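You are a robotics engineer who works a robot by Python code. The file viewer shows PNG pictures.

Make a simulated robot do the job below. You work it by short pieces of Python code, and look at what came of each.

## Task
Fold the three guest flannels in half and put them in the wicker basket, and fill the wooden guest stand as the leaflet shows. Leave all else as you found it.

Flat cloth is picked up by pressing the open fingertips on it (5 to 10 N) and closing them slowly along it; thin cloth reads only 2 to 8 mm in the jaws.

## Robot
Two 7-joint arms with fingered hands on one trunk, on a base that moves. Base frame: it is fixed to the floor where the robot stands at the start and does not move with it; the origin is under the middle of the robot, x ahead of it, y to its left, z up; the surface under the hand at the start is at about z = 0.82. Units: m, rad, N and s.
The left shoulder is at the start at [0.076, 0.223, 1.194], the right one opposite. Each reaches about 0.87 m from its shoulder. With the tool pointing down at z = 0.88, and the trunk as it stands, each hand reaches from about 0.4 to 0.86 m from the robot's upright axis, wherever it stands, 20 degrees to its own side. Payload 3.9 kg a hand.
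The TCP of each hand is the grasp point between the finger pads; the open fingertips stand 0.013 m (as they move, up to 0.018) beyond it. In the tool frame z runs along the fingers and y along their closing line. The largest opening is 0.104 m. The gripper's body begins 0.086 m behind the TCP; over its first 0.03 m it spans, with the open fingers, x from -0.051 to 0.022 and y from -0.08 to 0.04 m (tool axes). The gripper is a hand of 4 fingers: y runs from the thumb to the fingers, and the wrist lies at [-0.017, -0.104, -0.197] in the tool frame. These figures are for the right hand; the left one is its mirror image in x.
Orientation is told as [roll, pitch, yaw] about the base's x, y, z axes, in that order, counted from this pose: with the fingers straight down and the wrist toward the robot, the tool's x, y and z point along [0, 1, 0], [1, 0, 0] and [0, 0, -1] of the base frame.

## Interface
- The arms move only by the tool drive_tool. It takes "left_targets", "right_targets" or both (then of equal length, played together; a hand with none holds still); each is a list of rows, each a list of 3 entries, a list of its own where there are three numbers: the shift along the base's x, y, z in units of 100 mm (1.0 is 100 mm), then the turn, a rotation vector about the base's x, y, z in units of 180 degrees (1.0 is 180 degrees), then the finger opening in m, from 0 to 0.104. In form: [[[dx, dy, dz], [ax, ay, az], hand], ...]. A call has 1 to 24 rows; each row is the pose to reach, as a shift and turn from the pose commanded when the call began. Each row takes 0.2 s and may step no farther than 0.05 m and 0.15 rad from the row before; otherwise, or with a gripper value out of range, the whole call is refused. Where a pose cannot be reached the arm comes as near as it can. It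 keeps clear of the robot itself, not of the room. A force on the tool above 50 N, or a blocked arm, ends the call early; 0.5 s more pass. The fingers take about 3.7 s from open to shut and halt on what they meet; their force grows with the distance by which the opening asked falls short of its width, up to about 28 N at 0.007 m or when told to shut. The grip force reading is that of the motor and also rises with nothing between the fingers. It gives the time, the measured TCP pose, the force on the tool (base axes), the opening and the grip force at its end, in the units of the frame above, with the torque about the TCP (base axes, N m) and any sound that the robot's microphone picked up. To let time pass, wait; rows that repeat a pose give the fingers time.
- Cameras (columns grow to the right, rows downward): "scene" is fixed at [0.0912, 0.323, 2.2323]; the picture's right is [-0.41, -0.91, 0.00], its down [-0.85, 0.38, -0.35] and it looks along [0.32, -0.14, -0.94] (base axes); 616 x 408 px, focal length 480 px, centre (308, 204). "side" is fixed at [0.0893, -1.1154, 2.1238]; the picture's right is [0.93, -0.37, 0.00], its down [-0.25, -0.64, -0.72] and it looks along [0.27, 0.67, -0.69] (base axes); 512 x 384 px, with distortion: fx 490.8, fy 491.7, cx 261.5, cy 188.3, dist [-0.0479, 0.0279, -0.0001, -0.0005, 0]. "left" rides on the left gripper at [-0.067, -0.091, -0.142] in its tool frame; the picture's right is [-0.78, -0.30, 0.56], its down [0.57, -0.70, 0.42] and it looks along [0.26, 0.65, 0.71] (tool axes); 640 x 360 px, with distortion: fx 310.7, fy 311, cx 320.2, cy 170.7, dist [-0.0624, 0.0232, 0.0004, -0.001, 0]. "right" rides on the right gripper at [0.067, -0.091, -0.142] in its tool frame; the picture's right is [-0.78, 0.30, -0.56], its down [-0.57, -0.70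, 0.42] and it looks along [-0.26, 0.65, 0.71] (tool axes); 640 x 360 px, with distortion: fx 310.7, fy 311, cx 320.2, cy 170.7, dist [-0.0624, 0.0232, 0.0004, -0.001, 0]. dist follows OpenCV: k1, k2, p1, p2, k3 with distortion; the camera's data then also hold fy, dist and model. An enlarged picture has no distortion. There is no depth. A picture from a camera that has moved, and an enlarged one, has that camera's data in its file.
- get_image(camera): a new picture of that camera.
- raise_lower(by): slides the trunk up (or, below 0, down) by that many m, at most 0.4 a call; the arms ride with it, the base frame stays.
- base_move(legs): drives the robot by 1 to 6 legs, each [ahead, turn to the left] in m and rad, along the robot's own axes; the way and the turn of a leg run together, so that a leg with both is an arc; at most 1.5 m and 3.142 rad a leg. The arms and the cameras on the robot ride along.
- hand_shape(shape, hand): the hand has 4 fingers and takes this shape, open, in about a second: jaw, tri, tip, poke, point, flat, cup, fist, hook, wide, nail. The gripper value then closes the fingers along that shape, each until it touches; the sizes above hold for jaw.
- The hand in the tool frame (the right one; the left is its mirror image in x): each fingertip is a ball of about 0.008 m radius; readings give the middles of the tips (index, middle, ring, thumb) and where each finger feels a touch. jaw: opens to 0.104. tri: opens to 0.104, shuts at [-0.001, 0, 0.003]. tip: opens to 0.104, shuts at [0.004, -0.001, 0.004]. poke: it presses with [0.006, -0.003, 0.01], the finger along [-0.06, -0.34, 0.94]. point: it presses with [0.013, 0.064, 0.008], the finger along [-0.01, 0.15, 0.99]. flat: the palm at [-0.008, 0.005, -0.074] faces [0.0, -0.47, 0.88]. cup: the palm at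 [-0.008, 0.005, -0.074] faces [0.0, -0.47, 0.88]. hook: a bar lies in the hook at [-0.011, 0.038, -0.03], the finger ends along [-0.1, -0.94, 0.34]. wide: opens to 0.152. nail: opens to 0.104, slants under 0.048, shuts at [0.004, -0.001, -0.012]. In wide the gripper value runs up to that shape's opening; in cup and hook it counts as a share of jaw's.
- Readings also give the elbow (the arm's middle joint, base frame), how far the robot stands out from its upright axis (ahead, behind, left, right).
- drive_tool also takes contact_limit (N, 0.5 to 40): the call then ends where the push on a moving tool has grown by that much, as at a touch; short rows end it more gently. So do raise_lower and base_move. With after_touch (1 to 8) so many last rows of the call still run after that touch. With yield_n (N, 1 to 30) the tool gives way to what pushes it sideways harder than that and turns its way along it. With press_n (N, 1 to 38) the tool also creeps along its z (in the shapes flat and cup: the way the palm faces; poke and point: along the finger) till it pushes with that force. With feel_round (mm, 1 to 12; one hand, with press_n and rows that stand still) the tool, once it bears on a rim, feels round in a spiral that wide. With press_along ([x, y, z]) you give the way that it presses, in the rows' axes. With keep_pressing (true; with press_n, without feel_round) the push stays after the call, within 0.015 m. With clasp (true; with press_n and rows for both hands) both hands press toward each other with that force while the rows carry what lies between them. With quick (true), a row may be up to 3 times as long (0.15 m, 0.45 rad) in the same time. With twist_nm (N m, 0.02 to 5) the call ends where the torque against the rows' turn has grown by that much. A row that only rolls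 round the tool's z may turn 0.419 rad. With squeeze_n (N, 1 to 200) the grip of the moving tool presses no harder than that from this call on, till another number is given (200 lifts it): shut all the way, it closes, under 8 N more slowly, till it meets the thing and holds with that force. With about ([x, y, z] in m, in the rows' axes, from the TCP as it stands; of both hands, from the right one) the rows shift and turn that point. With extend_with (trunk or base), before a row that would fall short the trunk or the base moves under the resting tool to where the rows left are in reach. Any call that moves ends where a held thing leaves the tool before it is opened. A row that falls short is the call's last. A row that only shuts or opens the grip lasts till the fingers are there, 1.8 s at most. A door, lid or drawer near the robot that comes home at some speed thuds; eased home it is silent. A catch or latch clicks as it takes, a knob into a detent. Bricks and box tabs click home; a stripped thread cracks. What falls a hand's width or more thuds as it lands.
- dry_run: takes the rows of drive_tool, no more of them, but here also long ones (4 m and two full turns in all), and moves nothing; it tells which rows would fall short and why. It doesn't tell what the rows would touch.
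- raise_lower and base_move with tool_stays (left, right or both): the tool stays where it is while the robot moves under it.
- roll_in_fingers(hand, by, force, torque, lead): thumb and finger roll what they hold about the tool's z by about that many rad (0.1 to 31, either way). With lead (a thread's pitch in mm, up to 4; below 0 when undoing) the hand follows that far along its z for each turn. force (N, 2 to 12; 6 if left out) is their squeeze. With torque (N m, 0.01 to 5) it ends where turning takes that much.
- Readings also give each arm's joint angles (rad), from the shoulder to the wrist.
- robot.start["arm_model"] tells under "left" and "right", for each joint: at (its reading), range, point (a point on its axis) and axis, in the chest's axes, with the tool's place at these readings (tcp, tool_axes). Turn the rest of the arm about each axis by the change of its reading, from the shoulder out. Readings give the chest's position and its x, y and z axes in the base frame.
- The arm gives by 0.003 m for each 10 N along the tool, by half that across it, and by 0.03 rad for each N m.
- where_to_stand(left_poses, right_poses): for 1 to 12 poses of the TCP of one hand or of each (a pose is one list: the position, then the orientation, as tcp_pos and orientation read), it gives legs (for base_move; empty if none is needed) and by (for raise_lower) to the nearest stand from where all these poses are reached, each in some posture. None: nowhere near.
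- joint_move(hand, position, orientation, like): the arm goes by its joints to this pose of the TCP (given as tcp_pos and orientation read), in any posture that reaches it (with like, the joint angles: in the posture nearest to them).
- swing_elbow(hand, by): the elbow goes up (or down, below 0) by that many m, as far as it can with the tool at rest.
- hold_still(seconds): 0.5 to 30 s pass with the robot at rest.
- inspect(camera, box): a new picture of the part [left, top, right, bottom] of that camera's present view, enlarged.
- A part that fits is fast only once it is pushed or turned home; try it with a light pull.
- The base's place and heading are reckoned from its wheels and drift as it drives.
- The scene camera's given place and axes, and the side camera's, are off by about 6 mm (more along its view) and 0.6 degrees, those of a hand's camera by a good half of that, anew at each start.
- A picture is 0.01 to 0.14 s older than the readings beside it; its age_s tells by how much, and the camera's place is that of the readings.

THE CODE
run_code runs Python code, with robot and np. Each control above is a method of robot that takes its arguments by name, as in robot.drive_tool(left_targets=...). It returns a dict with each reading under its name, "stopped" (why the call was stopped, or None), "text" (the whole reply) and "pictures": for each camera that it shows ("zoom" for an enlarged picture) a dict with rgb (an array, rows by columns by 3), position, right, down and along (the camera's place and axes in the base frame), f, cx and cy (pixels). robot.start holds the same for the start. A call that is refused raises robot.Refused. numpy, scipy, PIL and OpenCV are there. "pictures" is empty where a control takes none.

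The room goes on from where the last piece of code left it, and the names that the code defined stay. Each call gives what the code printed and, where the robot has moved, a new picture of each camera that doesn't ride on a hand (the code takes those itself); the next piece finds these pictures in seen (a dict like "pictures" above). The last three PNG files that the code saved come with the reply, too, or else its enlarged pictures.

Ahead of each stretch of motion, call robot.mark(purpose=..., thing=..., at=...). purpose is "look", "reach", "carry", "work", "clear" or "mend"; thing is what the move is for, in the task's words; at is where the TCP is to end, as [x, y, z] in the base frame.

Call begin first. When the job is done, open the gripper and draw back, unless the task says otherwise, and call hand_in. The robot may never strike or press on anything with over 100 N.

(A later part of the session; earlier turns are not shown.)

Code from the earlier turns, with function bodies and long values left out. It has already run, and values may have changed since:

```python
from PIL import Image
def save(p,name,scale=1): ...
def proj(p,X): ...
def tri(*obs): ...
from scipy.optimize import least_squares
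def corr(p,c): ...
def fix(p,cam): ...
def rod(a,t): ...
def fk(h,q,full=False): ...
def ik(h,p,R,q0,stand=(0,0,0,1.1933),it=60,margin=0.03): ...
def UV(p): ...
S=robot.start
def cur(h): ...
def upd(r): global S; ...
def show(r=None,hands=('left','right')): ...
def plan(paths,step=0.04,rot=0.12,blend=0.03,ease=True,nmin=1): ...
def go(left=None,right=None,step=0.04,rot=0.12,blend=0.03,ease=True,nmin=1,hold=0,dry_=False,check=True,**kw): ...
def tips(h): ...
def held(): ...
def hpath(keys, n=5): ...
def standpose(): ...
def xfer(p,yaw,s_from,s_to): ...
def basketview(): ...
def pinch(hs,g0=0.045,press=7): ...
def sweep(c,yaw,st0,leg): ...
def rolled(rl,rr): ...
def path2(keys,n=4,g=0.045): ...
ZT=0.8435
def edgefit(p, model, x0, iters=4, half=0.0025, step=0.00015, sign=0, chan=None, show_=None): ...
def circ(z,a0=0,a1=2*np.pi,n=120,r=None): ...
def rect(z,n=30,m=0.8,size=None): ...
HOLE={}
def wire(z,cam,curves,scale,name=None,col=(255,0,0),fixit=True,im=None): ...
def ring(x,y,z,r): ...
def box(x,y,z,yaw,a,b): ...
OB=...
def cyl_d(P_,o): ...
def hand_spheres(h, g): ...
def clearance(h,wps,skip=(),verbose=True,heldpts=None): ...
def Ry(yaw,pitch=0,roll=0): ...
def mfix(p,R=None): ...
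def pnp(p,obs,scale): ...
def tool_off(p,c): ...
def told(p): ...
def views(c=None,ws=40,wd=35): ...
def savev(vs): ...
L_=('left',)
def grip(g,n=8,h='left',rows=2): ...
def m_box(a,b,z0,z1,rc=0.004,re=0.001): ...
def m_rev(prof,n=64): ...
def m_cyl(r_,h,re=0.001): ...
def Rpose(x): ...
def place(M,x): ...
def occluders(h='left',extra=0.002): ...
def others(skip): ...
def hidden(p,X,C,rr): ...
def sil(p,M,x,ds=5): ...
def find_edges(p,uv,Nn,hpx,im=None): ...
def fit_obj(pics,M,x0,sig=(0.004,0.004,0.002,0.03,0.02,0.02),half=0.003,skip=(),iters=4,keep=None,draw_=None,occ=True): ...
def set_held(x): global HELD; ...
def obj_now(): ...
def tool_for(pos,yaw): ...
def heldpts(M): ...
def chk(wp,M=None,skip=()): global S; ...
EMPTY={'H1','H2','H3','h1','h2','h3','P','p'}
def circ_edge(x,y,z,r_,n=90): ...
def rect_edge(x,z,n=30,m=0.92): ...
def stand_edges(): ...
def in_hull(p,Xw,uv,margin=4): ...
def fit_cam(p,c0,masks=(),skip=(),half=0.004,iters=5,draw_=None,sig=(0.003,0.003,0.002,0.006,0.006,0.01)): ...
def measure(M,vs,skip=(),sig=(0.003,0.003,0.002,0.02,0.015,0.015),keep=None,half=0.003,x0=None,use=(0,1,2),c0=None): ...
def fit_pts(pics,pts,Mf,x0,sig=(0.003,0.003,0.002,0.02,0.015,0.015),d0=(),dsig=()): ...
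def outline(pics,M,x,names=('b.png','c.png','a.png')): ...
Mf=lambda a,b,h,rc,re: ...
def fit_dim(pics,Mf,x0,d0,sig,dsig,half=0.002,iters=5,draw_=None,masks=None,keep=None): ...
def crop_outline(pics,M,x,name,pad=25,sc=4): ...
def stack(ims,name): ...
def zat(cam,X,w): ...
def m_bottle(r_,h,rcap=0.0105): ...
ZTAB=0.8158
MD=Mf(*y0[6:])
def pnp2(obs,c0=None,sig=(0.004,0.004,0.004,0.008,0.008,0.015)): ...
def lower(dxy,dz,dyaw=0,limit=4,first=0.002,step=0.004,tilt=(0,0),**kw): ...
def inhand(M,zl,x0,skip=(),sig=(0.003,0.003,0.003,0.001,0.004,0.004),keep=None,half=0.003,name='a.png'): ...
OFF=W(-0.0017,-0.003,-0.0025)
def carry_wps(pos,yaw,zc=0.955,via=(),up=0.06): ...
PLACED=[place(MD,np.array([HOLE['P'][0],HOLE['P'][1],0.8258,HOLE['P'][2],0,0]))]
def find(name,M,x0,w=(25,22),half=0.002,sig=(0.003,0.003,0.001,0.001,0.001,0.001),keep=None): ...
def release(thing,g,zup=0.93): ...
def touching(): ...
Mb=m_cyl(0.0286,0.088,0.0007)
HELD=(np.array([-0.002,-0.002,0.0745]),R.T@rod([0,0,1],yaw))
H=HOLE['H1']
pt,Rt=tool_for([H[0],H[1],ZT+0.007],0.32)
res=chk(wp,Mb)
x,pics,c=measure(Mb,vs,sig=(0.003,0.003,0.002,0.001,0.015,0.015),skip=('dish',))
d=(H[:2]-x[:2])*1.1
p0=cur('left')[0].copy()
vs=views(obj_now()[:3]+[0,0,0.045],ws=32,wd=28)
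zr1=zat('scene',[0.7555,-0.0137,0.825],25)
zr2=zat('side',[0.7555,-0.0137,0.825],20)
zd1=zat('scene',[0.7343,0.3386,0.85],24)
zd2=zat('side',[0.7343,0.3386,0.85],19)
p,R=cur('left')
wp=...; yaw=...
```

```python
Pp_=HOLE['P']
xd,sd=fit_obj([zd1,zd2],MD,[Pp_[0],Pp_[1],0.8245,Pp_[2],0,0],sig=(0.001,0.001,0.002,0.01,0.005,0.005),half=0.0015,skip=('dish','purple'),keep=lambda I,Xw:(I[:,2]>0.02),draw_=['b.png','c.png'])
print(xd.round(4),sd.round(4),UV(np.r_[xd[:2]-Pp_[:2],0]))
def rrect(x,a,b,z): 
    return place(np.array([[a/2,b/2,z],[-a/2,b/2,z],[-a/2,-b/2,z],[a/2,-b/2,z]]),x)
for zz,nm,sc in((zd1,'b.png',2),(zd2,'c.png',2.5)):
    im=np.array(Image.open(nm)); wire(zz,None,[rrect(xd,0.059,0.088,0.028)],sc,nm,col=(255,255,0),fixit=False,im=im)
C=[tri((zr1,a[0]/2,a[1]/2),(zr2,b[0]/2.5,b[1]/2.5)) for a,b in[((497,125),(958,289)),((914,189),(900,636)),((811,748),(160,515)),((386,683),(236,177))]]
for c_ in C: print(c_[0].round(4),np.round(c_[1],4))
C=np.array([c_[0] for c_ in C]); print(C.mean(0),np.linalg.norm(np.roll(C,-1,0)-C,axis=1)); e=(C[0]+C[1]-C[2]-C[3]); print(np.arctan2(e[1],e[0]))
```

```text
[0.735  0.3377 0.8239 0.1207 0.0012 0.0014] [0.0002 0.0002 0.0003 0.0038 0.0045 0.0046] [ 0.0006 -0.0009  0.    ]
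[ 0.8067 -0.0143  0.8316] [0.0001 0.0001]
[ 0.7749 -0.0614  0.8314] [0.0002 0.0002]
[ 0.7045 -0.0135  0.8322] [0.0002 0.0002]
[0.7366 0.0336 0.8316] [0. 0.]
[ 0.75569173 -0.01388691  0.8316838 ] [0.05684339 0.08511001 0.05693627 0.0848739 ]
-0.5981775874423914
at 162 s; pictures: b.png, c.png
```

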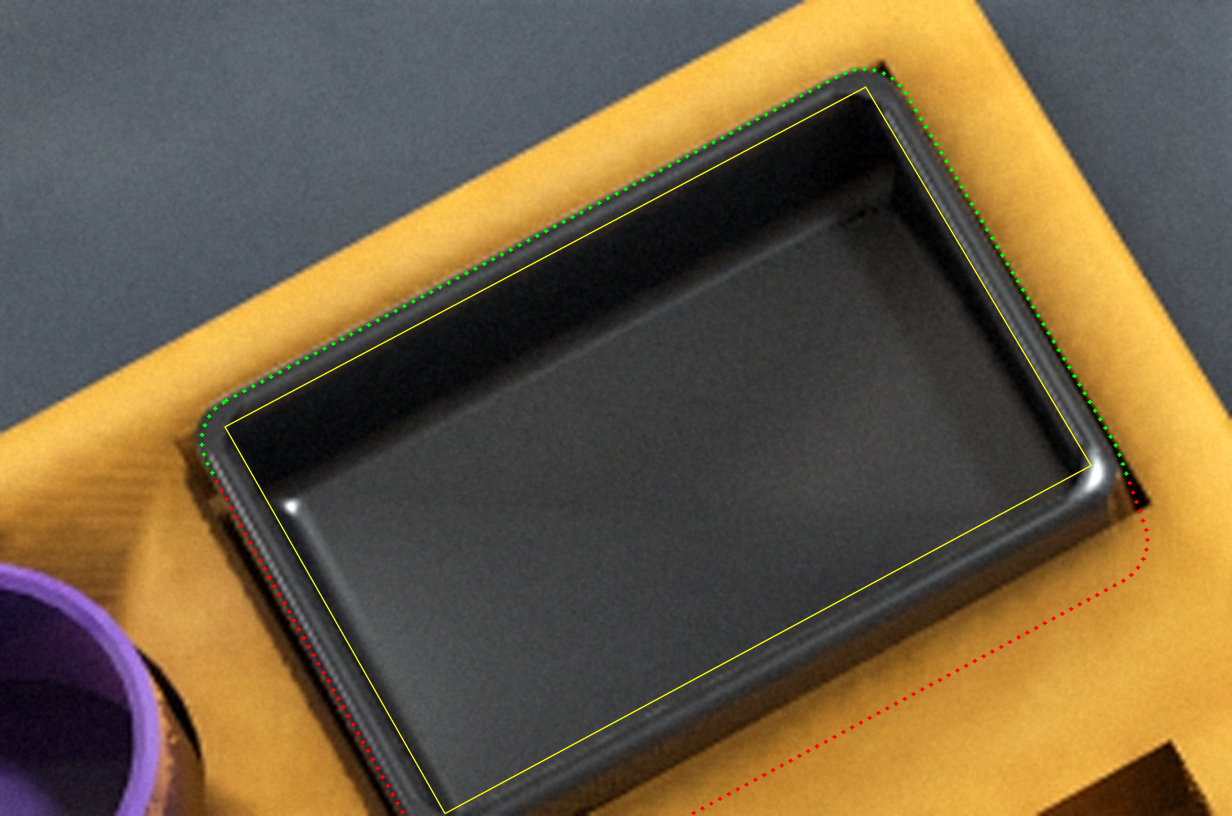

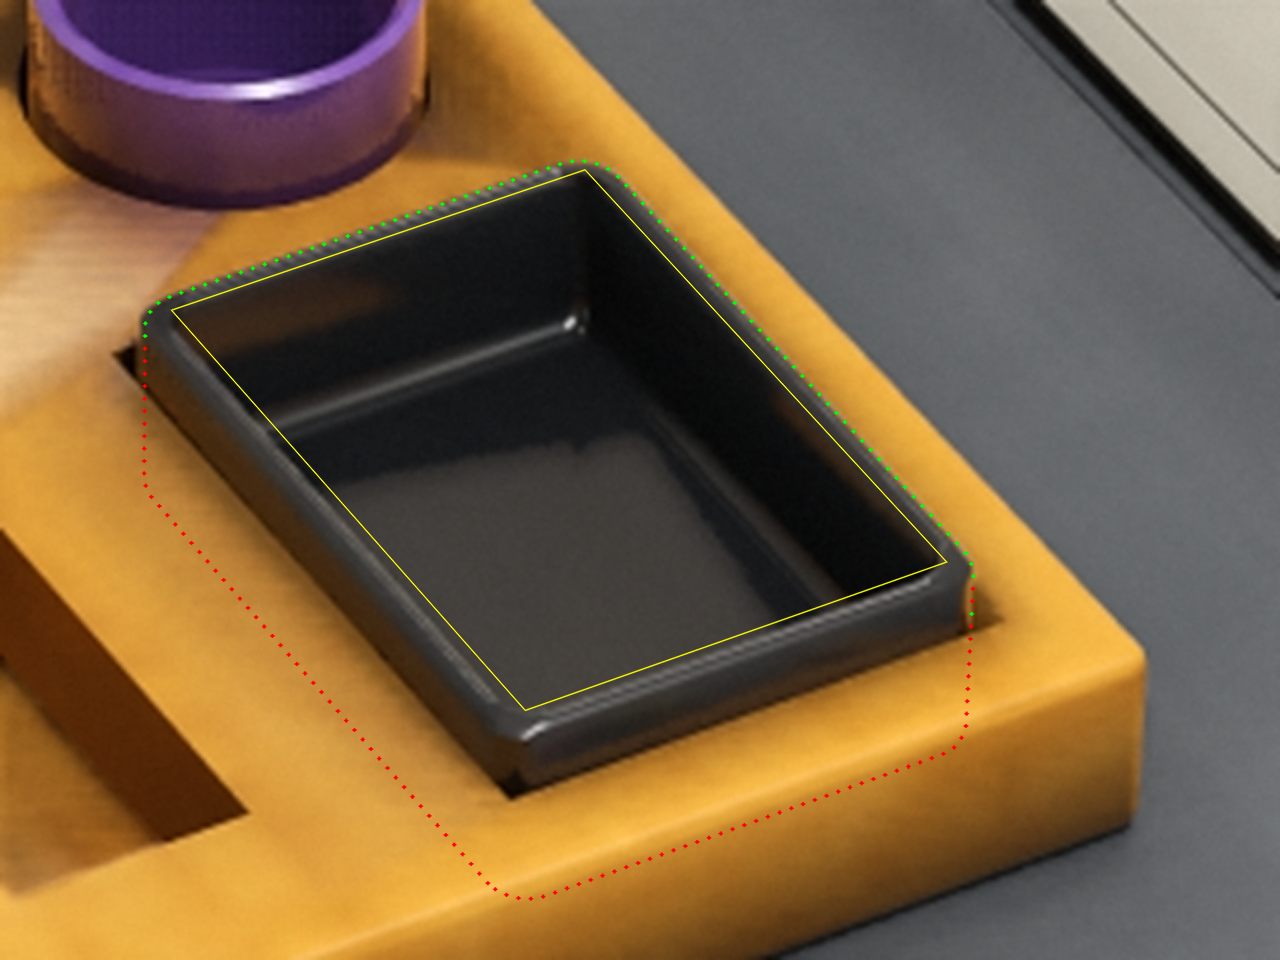

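```python
xd=fit_pts([zd1,zd2],[[(240,389),(500,251),(830,77),(197,437),(865,69)],[(138,340),(974,590),(300,250),(550,167),(700,258),(930,516)]],MD,[Pp_[0],Pp_[1],0.8238,Pp_[2],0,0],sig=(0.001,0.001,0.0005,0.008,0.002,0.002))
XD=xd.copy(); PLACED[0]=place(MD,XD)
XR=np.array([0.7557,-0.0139,ZTAB,-0.598+np.pi/2,0,0])
MR=np.vstack([m_box(0.056,0.085,0.012,0.016,0.0006,0.0005),m_box(0.056,0.071,0.0,0.012,0.0006,0.0005)])
yaw=XR[3]; Rg=Ry(yaw,-0.025); pg=told([XR[0],XR[1],0.8335]); p,R=cur('left')
wp=[(p+[0,0,0.05],R,0.072),(np.array([0.70,0.47,0.965]),Ry(0.35),0.08),(np.array([pg[0]-0.01,pg[1]+0.05,0.955]),Ry(yaw-0.05),0.08),(pg+[0,0,0.07],Rg,0.08),(pg,Rg,0.08)]
release('blue tumbler',0.066); show(hands=L_)
robot.mark(purpose='reach',thing='slat rack of the soap dish',at=[float(a) for a in pg])
r=go(left=wp,step=0.04,blend=0.02); show(hands=L_)
vs=views(ws=32,wd=28); savev(vs); print(tips('left')+OFF)
```

```text
res mm [ 0.2  0.2  0.  -0.  -0.   0.8  0.2  0.  -0.3  0.4 -0.4]
x [7.353e-01 3.382e-01 8.238e-01 1.216e-01 2.000e-04 1.000e-04] sd [0.0003 0.0003 0.0003 0.006  0.002  0.002 ]
t 163.6 stopped None base [0.0786, -0.0206, -0.61] chest [0.0809, -0.022, 1.1935]
left uv [0.7687 0.4922 0.9012] xyz [0.708, 0.5761, 0.9012] ori [0.005, -0.03, 0.317] F [0.4, 0.0, -0.3] gap 0.0663 gf 0.0 elb [0.3141, 0.3591, 1.033] q [-0.447, 0.817, 1.045, 1.354, 0.834, -1.143, -0.052]
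  > left joints allow a turn about the tool's z of: [0.873, -2.094]
t 168.2 stopped None base [0.0786, -0.0206, -0.61] chest [0.0808, -0.0221, 1.1939]
left uv [ 0.7503 -0.0959  0.8364] xyz [0.7563, -0.0104, 0.8364] ori [0.0, -0.024, 0.974] F [0.2, 0.2, -0.3] gap 0.0809 gf 0.0 elb [0.5159, 0.215, 1.0711] q [0.555, 1.025, -0.843, 1.724, 0.595, -1.845, 2.255]
  > left joints allow a turn about the tool's z of: [1.92, -0.873]
[[ 0.7905883   0.01948303  0.8315361 ]
 [ 0.77268157  0.03227428  0.8308483 ]
 [ 0.75347032  0.04545872  0.834652  ]
 [ 0.72757621 -0.05386247  0.82952983]]
at 168 s; pictures: scene, side, a.png, b.png, c.png
```

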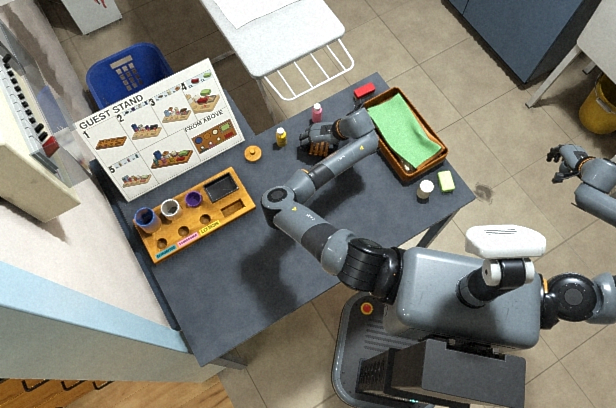

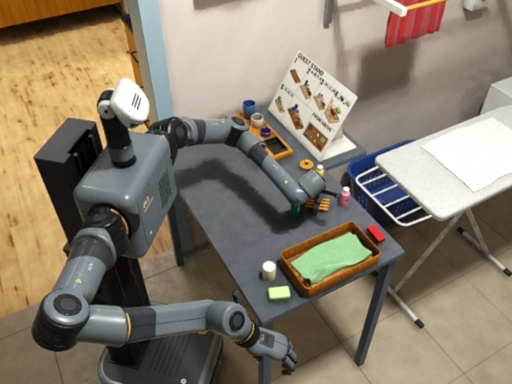

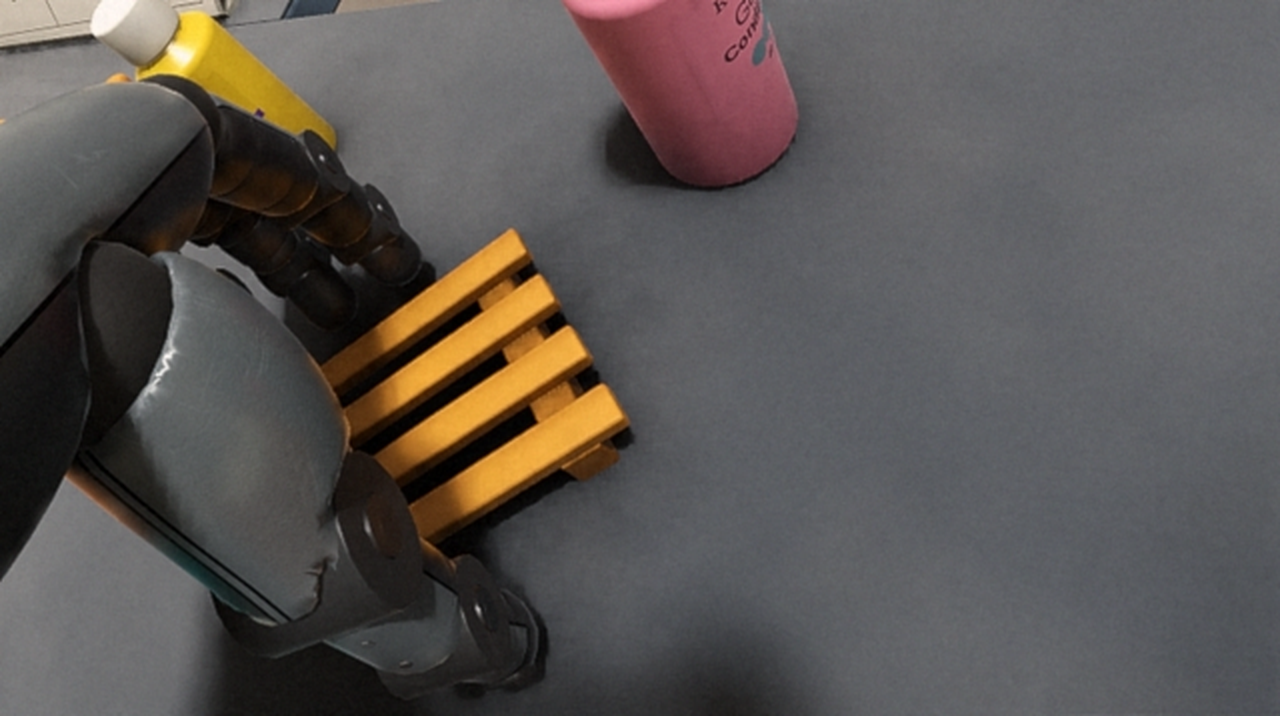

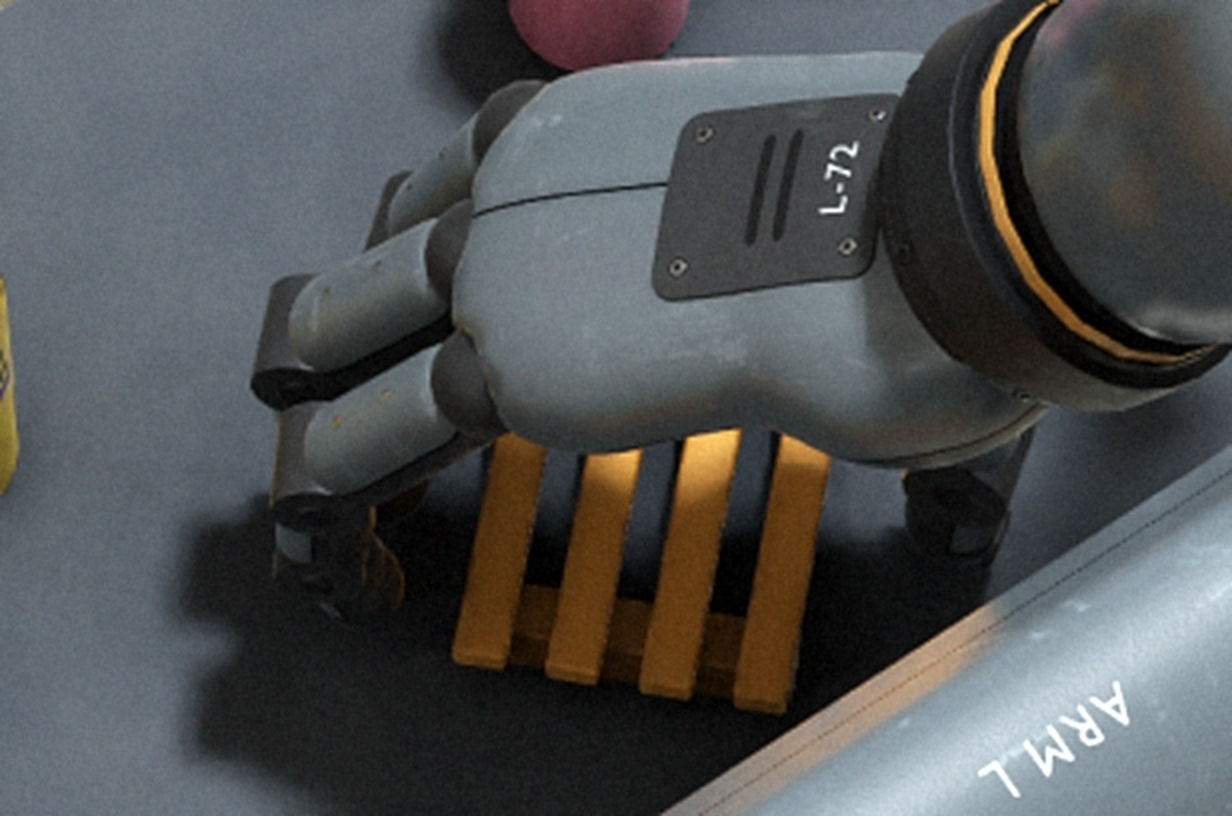

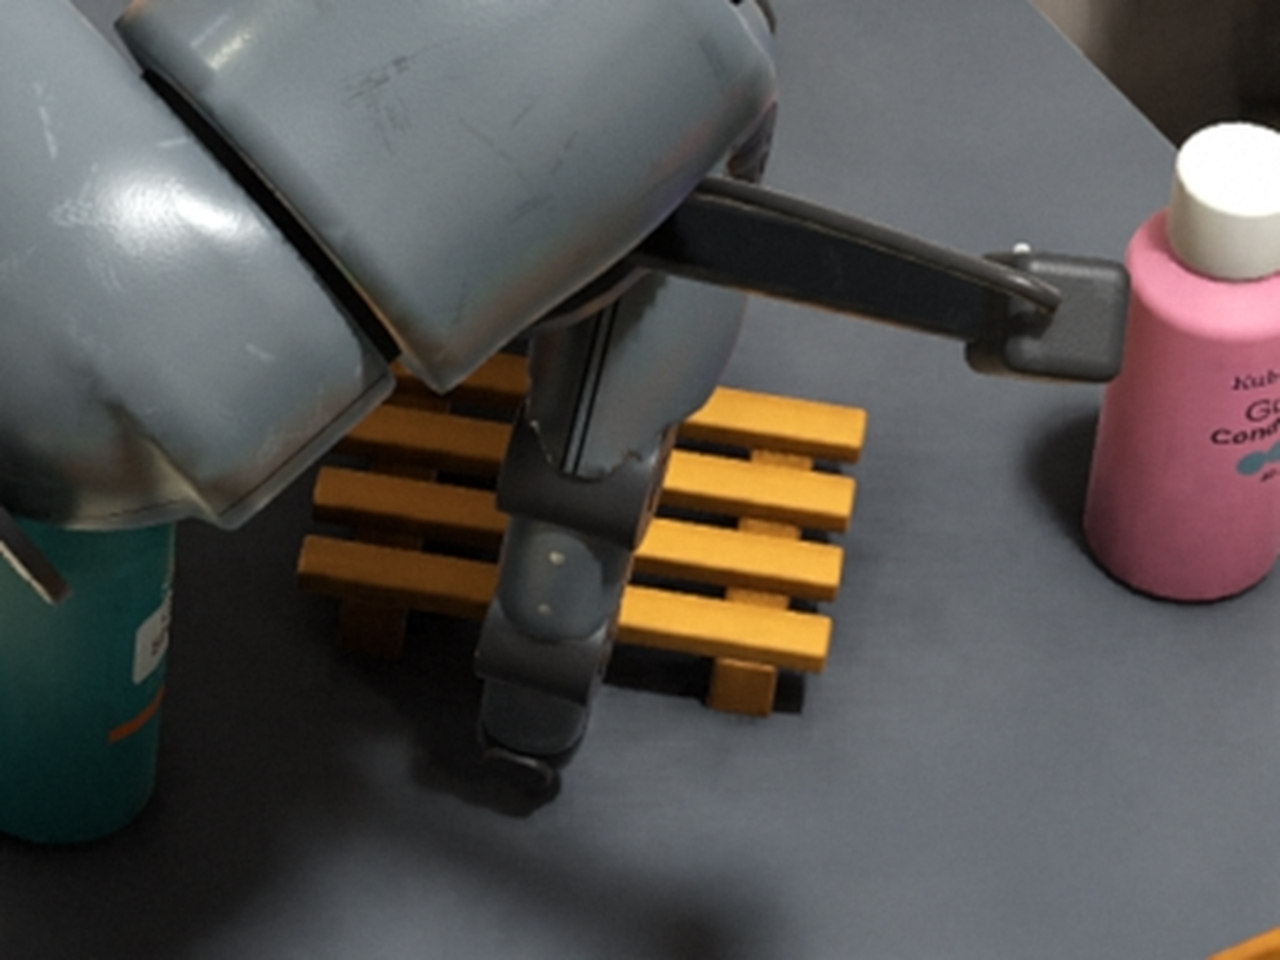

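```python
sw=0.0084; pit=(0.056-sw)/3
RK=np.array([[0.028-i*pit-j*sw,-0.0425,0.016] for i in range(4) for j in (0,1)])
def pnp_obj(obs,x0,sig=(0.003,0.003,0.003,0.02,0.005,0.005)):
    # obs: list of (pic, object pts, picked px in the saved picture)
    x0=np.array(x0,float); sig=np.array(sig)
    def rs(y):
        out=[]
        for p,Xo,uv in obs:
            sc=2 if p['rgb'].shape[1]>600 else 2.5; ppm=p['f']/((y[:3]-p['position'])@p['along'])
            out+=list(((proj(p,place(np.array(Xo),y))-np.array(uv)/sc)/ppm).ravel())
        return np.array(out)
    s=least_squares(lambda y:np.r_[rs(y)/0.0004,(y-x0)/sig],x0,x_scale=sig,loss='soft_l1'); sd=np.sqrt(np.diag(np.linalg.inv(s.jac.T@s.jac)))
    print('res',(rs(s.x)*1000).round(1)); print('x',s.x.round(4),'sd',sd.round(4)); return s.x
ql=corr(mfix(vs[2]),np.r_[OFF,0,0,0])
xr=pnp_obj([(ql,RK,[(513,227),(529,251),(539,274),(556,300),(568,325),(590,356),(603,383),(628,418)])],XR)
p,R=cur('left'); print('minus true',(xr[:3]-XR[:3]).round(4),'in tool',(R.T@(xr[:3]+[0,0,0.014]-p-OFF)).round(4))
print(proj(fix(vs[1],'side'),tips('left')+OFF)*2.5, proj(fix(vs[0],'scene'),tips('left')+OFF)*2)
im=wire(ql,None,[rrect(xr,0.056,0.085,0.016),rrect(xr,0.056,0.085,0.012),rrect(xr,0.056,0.072,0.0)],2,'a.png',fixit=False)
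```

```text
res [-0.   0.2 -0.5  0.1  0.3 -0.1 -0.  -0.   0.7  0.  -0.3 -0.2  0.6  0.1
 -0.5 -0. ]
x [ 7.583e-01 -1.550e-02  8.177e-01  9.665e-01  2.000e-04 -2.000e-04] sd [0.0005 0.001  0.0013 0.0087 0.005  0.005 ]
minus true [ 0.0026 -0.0016  0.0019] in tool [-0.0038  0.0002  0.0022]
[[684.87619098 300.57652303]
 [552.02960393 281.21123723]
 [413.51919296 242.95462704]
 [537.9616214  713.83711111]] [[399.6498385  362.26044595]
 [373.91721987 476.44516959]
 [348.65431659 586.61535443]
 [943.66508039 510.67597494]]
at 168 s; pictures: a.png
```

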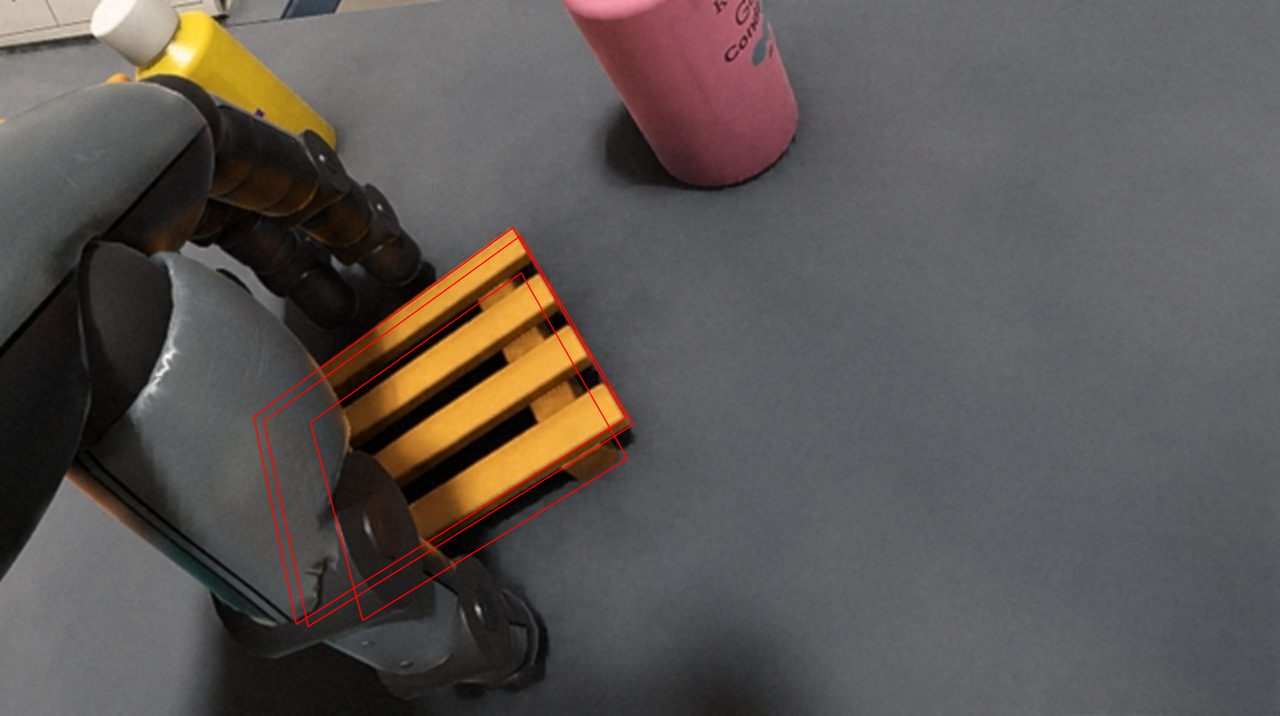

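```python
r=grip(0.046,7); show(hands=L_); print(S['left_fingertips'],touching())
vs=views(ws=32,wd=28); savev(vs)
```

```text
t 169.6 stopped None base [0.0786, -0.0206, -0.61] chest [0.0809, -0.0221, 1.1939]
left uv [ 0.7504 -0.0963  0.8361] xyz [0.7565, -0.0107, 0.8361] ori [0.0, -0.024, 0.974] F [0.5, 0.3, 0.0] gap 0.052 gf 7.4 elb [0.5159, 0.215, 1.0711] q [0.555, 1.023, -0.843, 1.723, 0.595, -1.845, 2.255]
  > left_touch: [[-0.0105, 0.0282, 0.0035], [0.011, 0.0262, 0.0041], [0.0317, 0.0269, 0.002], [-0.0006, -0.0288, 0.0034]]
  > left joints allow a turn about the tool's z of: [1.92, -0.873]
[[-0.0099, 0.0342, 0.004], [0.0115, 0.0341, 0.0043], [0.0308, 0.0332, 0.0001], [0.0005, -0.0362, 0.0025]] 4
at 170 s; pictures: scene, side, a.png, b.png, c.png
```

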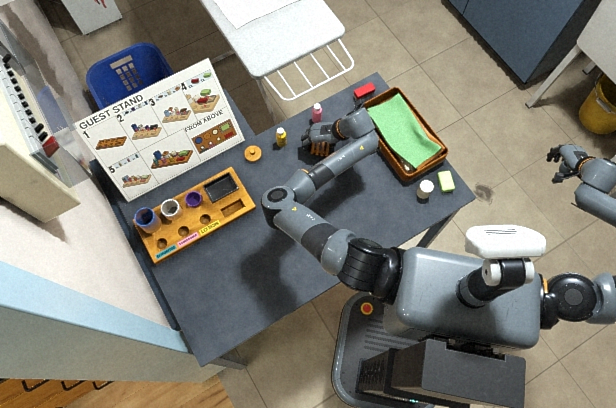

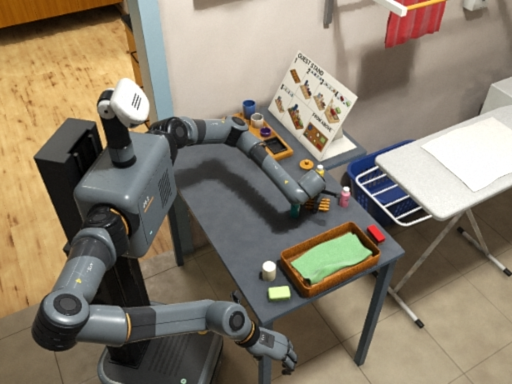

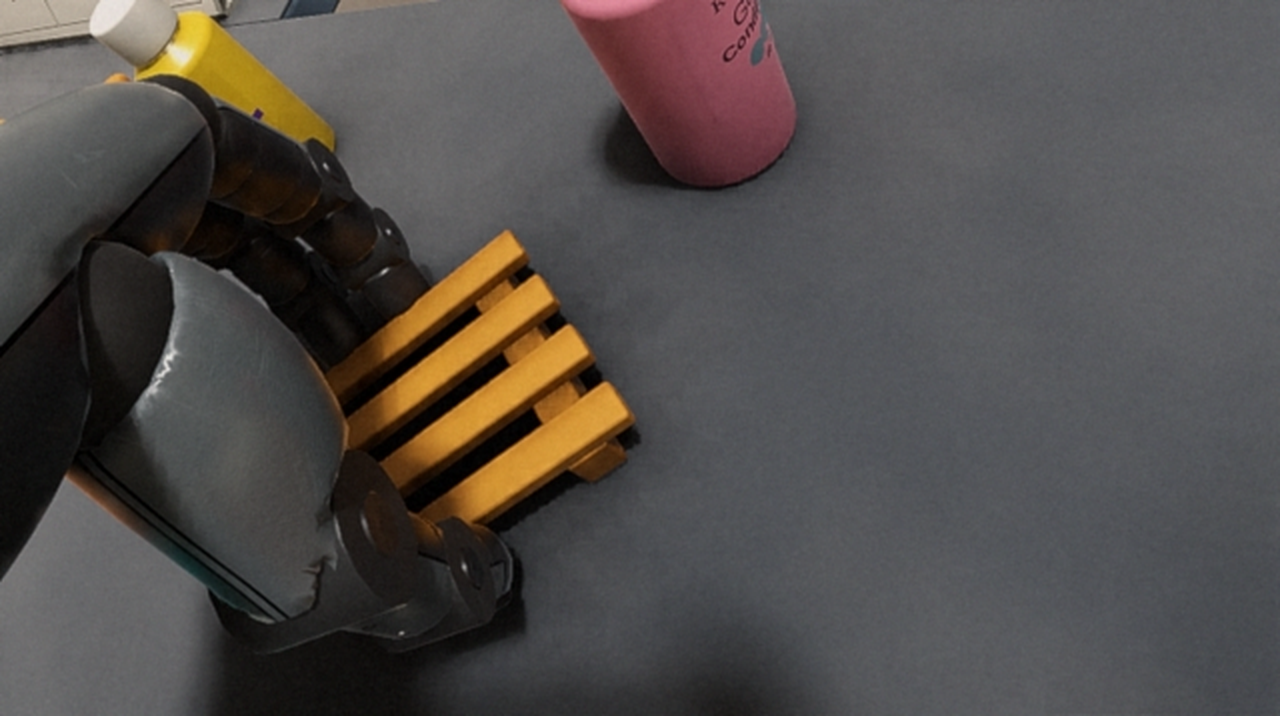

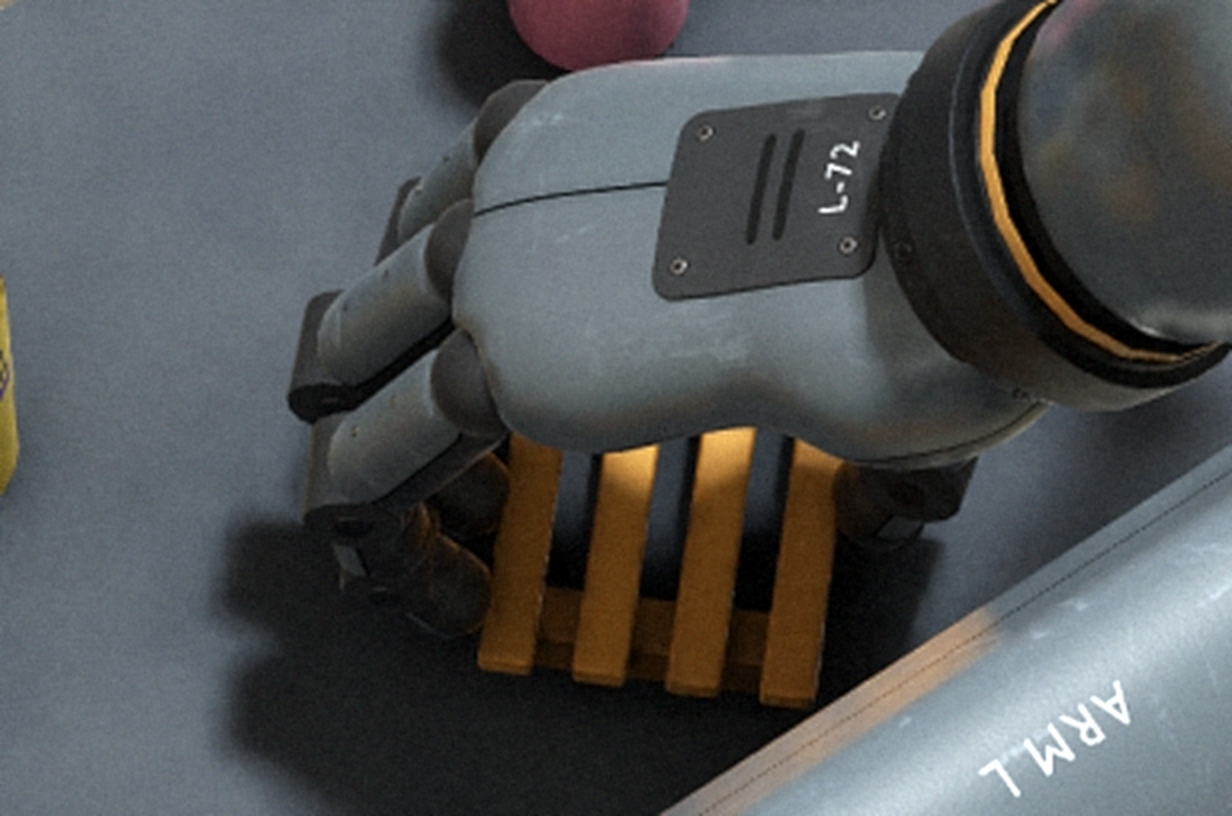

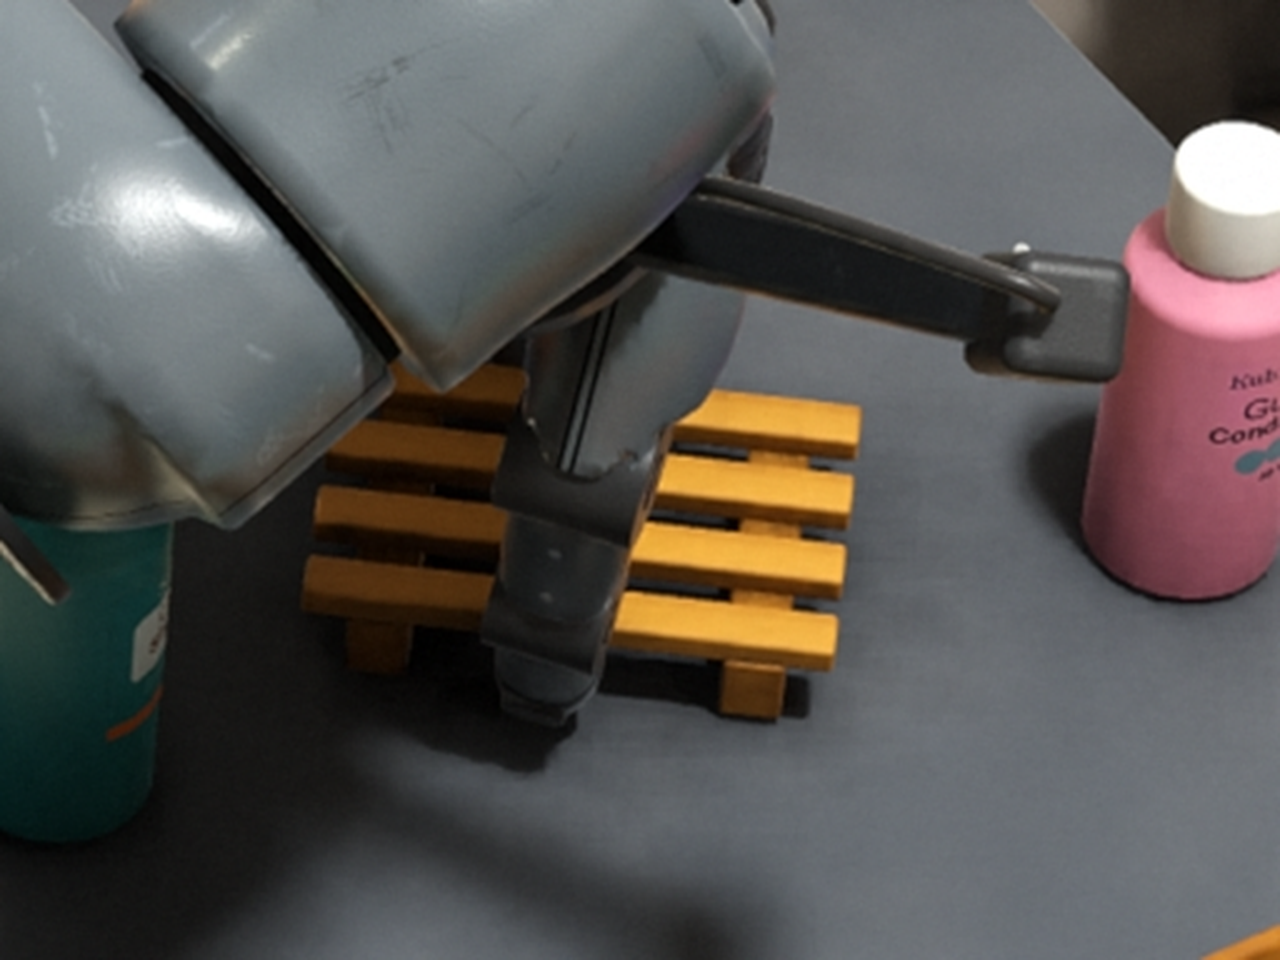

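```python
ql=corr(mfix(vs[2]),np.r_[OFF,0,0,0])
HPX=[(508,229),(527,253),(537,274),(556,299),(568,324),(592,354),(606,380),(633,414)]
xr=pnp_obj([(ql,RK,HPX)],XR+[0.002,-0.002,0.001,0.04,0,0])
RN=np.array([[-0.028,-0.0425,0.016],[0.028,-0.0425,0.016],[-0.028,0.0425,0.016],[-0.028,-0.0425,0.012],[-0.028,0.0425,0.012]])
xt=pnp_obj([(fix(vs[1],'side'),RN[[0,1,2]],[(836,648),(861,406),(302,592)]),(fix(vs[0],'scene'),[[0.028,0.0425,0.016],[-0.028,0.0425,0.016]],[(477,654),(814,697)])],XR+[0,-0.001,0,0.04,0,0],sig=(0.003,0.003,0.001,0.02,0.01,0.01))
xh=xr.copy(); xh[3]=0.5*(xr[3]+xt[3]); xh[4:]=xt[4:]*0.5; set_held(xh); print(HELD[0].round(4))
pt,Rt=tool_for([XD[0],XD[1],0.852+0.006],XD[3]+0.002); print(pt)
p,R=cur('left')
wp=[(p+[0,0,0.06],R),(np.array([0.748,0.03,0.935]),Ry(0.85,-0.024)),(np.array([0.738,0.27,0.935]),Ry(0.15,-0.024)),(pt+[0,0,0.03],Rt),(pt,Rt)]
res=chk(wp,MR,skip=('dish',))
```

```text
res [ 0.2  0.2 -0.8 -0.1  0.3 -0.  -0.2  0.1  0.8 -0.  -0.3 -0.3  0.8  0.1
 -0.4 -0. ]
x [ 7.575e-01 -1.750e-02  8.180e-01  1.009e+00  3.000e-04 -3.000e-04] sd [0.0005 0.001  0.0013 0.0086 0.005  0.005 ]
res [-0.   0.6  0.  -0.1  0.3 -0.4  0.7  0.6 -0.6 -0.1]
x [ 0.755  -0.0162  0.8163  1.0188 -0.0022 -0.0105] sd [0.0004 0.0006 0.0007 0.0069 0.0096 0.009 ]
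[-0.004  -0.0021  0.0156]
[0.73800844 0.34542495 0.87612968]
left {'hand-purple': 0.03, 'held-yellow': 0.023, 'held-purple': 0.03, 'ikerr': 0.0} elbow [0.378 0.36  1.309] q [ 1.01  2.19 -2.09  1.76 -0.21 -0.06  2.35]
at 170 s; pictures: none, as the robot has not moved
```

```python
d=go(left=wp,dry_=True); print(d['text']); print([k for k in d])
for j in robot.start['arm_model']['left']['joints'] if 'joints' in robot.start['arm_model']['left'] else [robot.start['arm_model']['left']]: print(j)
```

```text
N 14 every row is in reach 
every row is in reach
left fingertips at the last pose, as now bent (base frame): [[0.773, 0.338, 0.873], [0.771, 0.359, 0.873], [0.768, 0.38, 0.877], [0.702, 0.342, 0.872]]
['stopped', 'text', 'every row is in reach', 'left fingertips at the last pose, as now bent (base frame)', 'pictures']
{'at': [0.28327, 0.49916, -0.19391, 2.50577, 0.37123, -2.00486, 0.61942], 'range': [[-1.15192, 2.96706], [-0.40143, 2.56563], [-2.56563, 2.56563], [0.03491, 2.51327], [-2.86234, 2.86234], [-2.00713, 2.00713], [-3.00197, 3.00197]], 'point': [[0.0698, 0.1535, 0.0001], [0.0756, 0.2228, 0.0009], [0.0993, 0.2633, -0.0721], [0.1832, 0.3504, -0.2371], [0.2486, 0.2955, -0.163], [0.3568, 0.2242, 0.0387], [0.3897, 0.2245, -0.0054]], 'axis': [[0.0, -0.9553, -0.2955], [0.9601, -0.0826, 0.2671], [-0.274, -0.4672, 0.8406], [-0.1307, -0.8479, -0.5138], [-0.3454, 0.5248, -0.778], [-0.4589, -0.8176, -0.3477], [-0.5975, -0.0057, 0.8019]], 'slides': [False, False, False, False, False, False, False], 'tcp': [0.4604, 0.2084, -0.1584], 'tool_axes': [[-0.0082, 1.0, 0.001], [1.0, 0.0082, -0.0054], [-0.0054, 0.001, -1.0]], 'A': array([[ 0.        , -0.95533901, -0.29551207],
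       [ 0.96012056, -0.08260177,  0.26710572],
       [-0.27400545, -0.4672093 ,  0.84061673],
       [-0.13069952, -0.84789689, -0.51379811],
       [-0.34539997,  0.52479995, -0.77799992],
       [-0.4589105 , -0.8176187 , -0.34770795],
       [-0.5974754 , -0.00569977,  0.80186698]]), 'P': array([[ 6.980e-02,  1.535e-01,  1.000e-04],
       [ 7.560e-02,  2.228e-01,  9.000e-04],
       [ 9.930e-02,  2.633e-01, -7.210e-02],
       [ 1.832e-01,  3.504e-01, -2.371e-01],
       [ 2.486e-01,  2.955e-01, -1.630e-01],
       [ 3.568e-01,  2.242e-01,  3.870e-02],
       [ 3.897e-01,  2.245e-01, -5.400e-03]]), 'q0': array([ 0.28327,  0.49916, -0.19391,  2.50577,  0.37123, -2.00486,
        0.61942]), 'lim': array([[-1.15192,  2.96706],
       [-0.40143,  2.56563],
       [-2.56563,  2.56563],
       [ 0.03491,  2.51327],
       [-2.86234,  2.86234],
       [-2.00713,  2.00713],
       [-3.00197,  3.00197]]), 'Rt': array([[-8.19690089e-03,  9.99951804e-01, -5.40383674e-03],
       [ 9.99965882e-01,  8.20230049e-03,  9.77812921e-04],
       [ 1.02208969e-03, -5.39563734e-03, -9.99984921e-01]])}
at 170 s; pictures: scene, side
```

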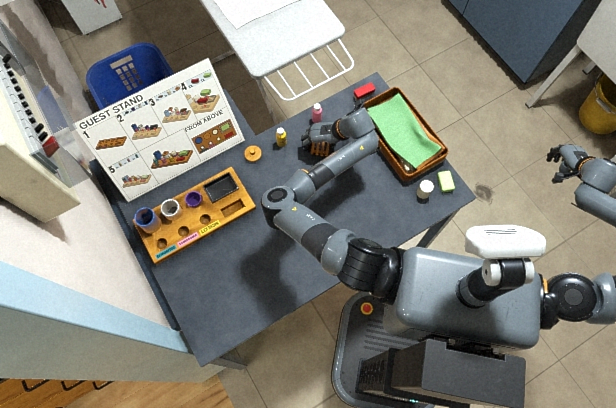

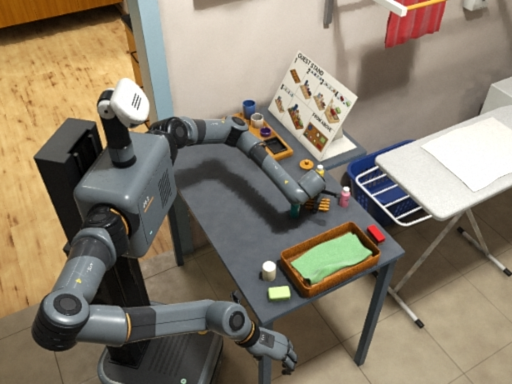

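```python
def qpath(wp,pr=False):
    pl=plan({'left':wp},0.02,0.06,0.03,False)['left']; q=np.array(S['left_joint angles']); st=(*standpose(),S['chest position'][2])
    for i,(p_,R_,g) in enumerate(pl):
        q,e,pts=ik('left',p_,R_,q,st,margin=0.0)
        if pr and i%3==0: print(p_.round(3),q.round(2),pts[3].round(2))
    return q.round(2),pts[3].round(3)
print(qpath(wp,True))
for y1,y2 in((0.95,0.5),(0.6,0.1),(0.3,0.08),(0.1,0.08)):
    w2=[(p+[0,0,0.06],Ry(0.5*(0.974+y1),-0.024)),(np.array([0.748,0.03,0.935]),Ry(y1,-0.024)),(np.array([0.738,0.27,0.935]),Ry(y2,-0.024)),(pt+[0,0,0.03],Rt),(pt,Rt)]
    print(y1,y2,qpath(w2))
```

```text
[ 0.757 -0.011  0.856] [ 0.56  1.04 -0.82  1.76  0.62 -1.88  2.24] [0.52 0.22 1.08]
[0.754 0.003 0.908] [ 0.55  1.15 -0.73  1.89  0.68 -1.93  2.19] [0.52 0.24 1.1 ]
[0.747 0.05  0.934] [ 0.38  1.38 -0.59  2.06  0.74 -1.8   2.08] [0.5  0.29 1.14]
[0.745 0.108 0.935] [ 0.03  1.71 -0.4   2.17  0.83 -1.43  2.01] [0.46 0.34 1.22]
[0.742 0.166 0.935] [-0.16  2.3  -0.56  2.22  0.86 -0.75  2.18] [0.43 0.28 1.37]
[0.74  0.225 0.935] [-0.01  2.38 -0.94  2.17  0.54 -0.41  2.24] [0.41 0.29 1.39]
[0.738 0.282 0.929] [ 0.26  2.34 -1.32  2.02  0.18 -0.18  2.29] [0.39 0.32 1.37]
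[0.738 0.334 0.907] [ 0.67  2.25 -1.75  1.85 -0.07 -0.06  2.31] [0.37 0.35 1.34]
(array([ 1.01,  2.2 , -2.09,  1.76, -0.17, -0.06,  2.31]), array([0.377, 0.36 , 1.309]))
0.95 0.5 (array([ 1.  ,  2.19, -2.08,  1.75, -0.22, -0.05,  2.37]), array([0.377, 0.36 , 1.309]))
0.6 0.1 (array([ 1.02,  2.2 , -2.1 ,  1.77, -0.13, -0.06,  2.27]), array([0.376, 0.361, 1.309]))
0.3 0.08 (array([ 1.03,  2.2 , -2.11,  1.77, -0.1 , -0.07,  2.23]), array([0.376, 0.361, 1.308]))
0.1 0.08 (array([ 1.03,  2.2 , -2.11,  1.77, -0.08, -0.07,  2.21]), array([0.375, 0.361, 1.308]))
at 170 s; pictures: none, as the robot has not moved
```

```python
def swing(q,p_,R_,dz):
    st=(*standpose(),S['chest position'][2]); q=np.array(q,float); q,e,pts=ik('left',p_,R_,q,st,margin=0); z0=pts[3][2]
    for i in range(200):
        pp,RR,pt_,axs=fk('left',q,True); J=np.vstack([np.cross(axs,pp-pt_).T,axs.T]); n=np.linalg.svd(J)[2][-1]
        za=fk('left',q+0.01*n,True)[2][3][2]-pt_[3][2]; n*=np.sign(za)*np.sign(dz)
        q2,e,pts2=ik('left',p_,R_,q+0.02*n,st,margin=0)
        if abs(pts2[3][2]-z0)>abs(dz) or abs(pts2[3][2]-pts[3][2])<1e-5: break
        q,pts=q2,pts2
    return q,pts[3]
def qpath(wp,pr=False,q=None):
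    pl=plan({'left':wp},0.02,0.06,0.03,False)['left']; q=np.array(S['left_joint angles']) if q is None else q; st=(*standpose(),S['chest position'][2]); m6=0
    for i,(p_,R_,g) in enumerate(pl):
        q,e,pts=ik('left',p_,R_,q,st,margin=0.0); m6=min(m6,q[5])
        if pr and i%3==0: print(p_.round(3),q.round(2),pts[3].round(2))
    return q.round(2),pts[3].round(3),round(m6,2)
for dz in (-0.02,-0.04,-0.06,-0.08,-0.1):
    q1,el=swing(S['left_joint angles'],p,R,dz); print(dz,q1.round(2),el.round(3))
    for y1,y2 in((0.85,0.15),(0.4,0.08)):
        w2=[(p+[0,0,0.06],Ry(0.5*(0.974+y1),-0.024)),(np.array([0.748,0.03,0.935]),Ry(y1,-0.024)),(np.array([0.738,0.27,0.935]),Ry(y2,-0.024)),(pt+[0,0,0.03],Rt),(pt,Rt)]
        print('    ',y1,y2,qpath(w2,q=q1))
```

```text
-0.02 [ 0.5   0.96 -0.75  1.71  0.51 -1.87  2.2 ] [0.507 0.211 1.052]
     0.85 0.15 (array([-0.95,  1.16,  0.54,  1.88,  0.84, -0.72,  0.77]), array([0.292, 0.411, 1.152]), np.float64(-1.95))
     0.4 0.08 (array([-0.98,  1.18,  0.54,  1.88,  0.84, -0.7 ,  0.8 ]), array([0.293, 0.412, 1.159]), np.float64(-1.86))
-0.04 [ 0.45  0.89 -0.66  1.68  0.42 -1.9   2.13] [0.496 0.205 1.033]
     0.85 0.15 (array([-0.86,  1.06,  0.55,  1.89,  0.82, -0.81,  0.68]), array([0.285, 0.405, 1.121]), np.float64(-1.99))
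     0.4 0.08 (array([-0.89,  1.09,  0.54,  1.89,  0.83, -0.79,  0.71]), array([0.286, 0.407, 1.13 ]), np.float64(-1.89))
-0.06 [ 0.4   0.8  -0.57  1.66  0.3  -1.93  2.05] [0.483 0.196 1.012]
     0.85 0.15 (array([-0.81,  1.02,  0.55,  1.89,  0.81, -0.85,  0.64]), array([0.282, 0.401, 1.106]), np.float64(-2.01))
     0.4 0.08 (array([-0.79,  0.99,  0.56,  1.89,  0.8 , -0.88,  0.61]), array([0.281, 0.397, 1.096]), np.float64(-1.92))
-0.08 [ 0.37  0.7  -0.47  1.63  0.17 -1.94  1.95] [0.469 0.182 0.992]
     0.85 0.15 (array([-0.81,  1.02,  0.55,  1.89,  0.81, -0.85,  0.64]), array([0.282, 0.401, 1.106]), np.float64(-2.01))
     0.4 0.08 (array([-0.69,  0.89,  0.59,  1.89,  0.77, -0.97,  0.51]), array([0.278, 0.383, 1.064]), np.float64(-1.94))
-0.1 [ 0.34  0.58 -0.36  1.6   0.01 -1.94  1.84] [0.451 0.162 0.971]
     0.85 0.15 (array([-0.33,  0.54,  0.75,  1.88,  0.56, -1.27,  0.16]), array([0.298, 0.299, 0.966]), np.float64(-2.01))
     0.4 0.08 (array([-0.58,  0.78,  0.63,  1.89,  0.72, -1.07,  0.41]), array([0.28 , 0.363, 1.03 ]), np.float64(-1.94))
at 170 s; pictures: none, as the robot has not moved
```

```python
robot.mark(purpose='carry',thing='slat rack of the soap dish',at=[float(pt[0]),float(pt[1]),float(pt[2]-0.011)])
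r=upd(robot.swing_elbow(hand='left',by=-0.08)); show(hands=L_)
p,R=cur('left')
wp=[(p+[0,0,0.06],Ry(0.72,-0.024)),(np.array([0.742,0.03,0.935]),Ry(0.4,-0.024)),(np.array([0.736,0.27,0.935]),Ry(0.1,-0.024)),(pt+[0,0,0.03],Rt),(pt,Rt)]
res=chk(wp,MR,skip=('dish',)); print(qpath(wp))
assert min(v for k,v in res.items() if k!='ikerr')>0.008 and touching()>=3 and qpath(wp)[1][2]<1.17
r=go(left=wp,step=0.04,blend=0.02); show(hands=L_); print(S['left_fingertips'])
vs=views(obj_now()[:3]+[0,0,0.005],ws=32,wd=22); savev(vs)
```

```text
t 170.6 stopped None base [0.0786, -0.0206, -0.61] chest [0.0809, -0.0223, 1.1927]
left uv [ 0.7502 -0.096   0.8365] xyz [0.7563, -0.0105, 0.8365] ori [0.004, -0.023, 0.976] F [0.3, 0.1, 0.1] gap 0.0517 gf 6.7 elb [0.4739, 0.1868, 0.9972] q [0.379, 0.73, -0.496, 1.644, 0.216, -1.946, 1.977]
  > left_touch: [[-0.0107, 0.0282, 0.0027], [0.0106, 0.0265, 0.0036], [0.0317, 0.0267, 0.003], [0.0002, -0.0287, 0.003]]
left {'hand-purple': 0.03, 'held-purple': 0.03, 'ikerr': 0.0} elbow [0.278 0.388 1.073] q [-0.72  0.92  0.57  1.9   0.77 -0.95  0.55]
(array([-0.71,  0.91,  0.58,  1.89,  0.78, -0.95,  0.53]), array([0.279, 0.387, 1.071]), np.float64(-1.94))
t 174.5 stopped None base [0.0786, -0.0206, -0.61] chest [0.0809, -0.022, 1.1931]
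left uv [0.7725 0.2597 0.8754] xyz [0.7381, 0.3455, 0.8754] ori [-0.002, -0.025, 0.08] F [0.0, 0.0, -0.6] gap 0.0524 gf 7.0 elb [0.278, 0.3858, 1.0688] q [-0.709, 0.904, 0.585, 1.887, 0.784, -0.951, 0.522]
  > left_touch: [[-0.0091, 0.0273, 0.0039], [0.0104, 0.0268, 0.0038], [0.0327, 0.0273, 0.003], [0.0005, -0.0284, 0.0032]]
  > left joints allow a turn about the tool's z of: [3.316, -1.571]
[[-0.0099, 0.0342, 0.004], [0.0115, 0.0341, 0.0043], [0.0324, 0.033, 0.0002], [0.0012, -0.0359, 0.0023]]
at 174 s; pictures: scene, side, a.png, b.png, c.png
```

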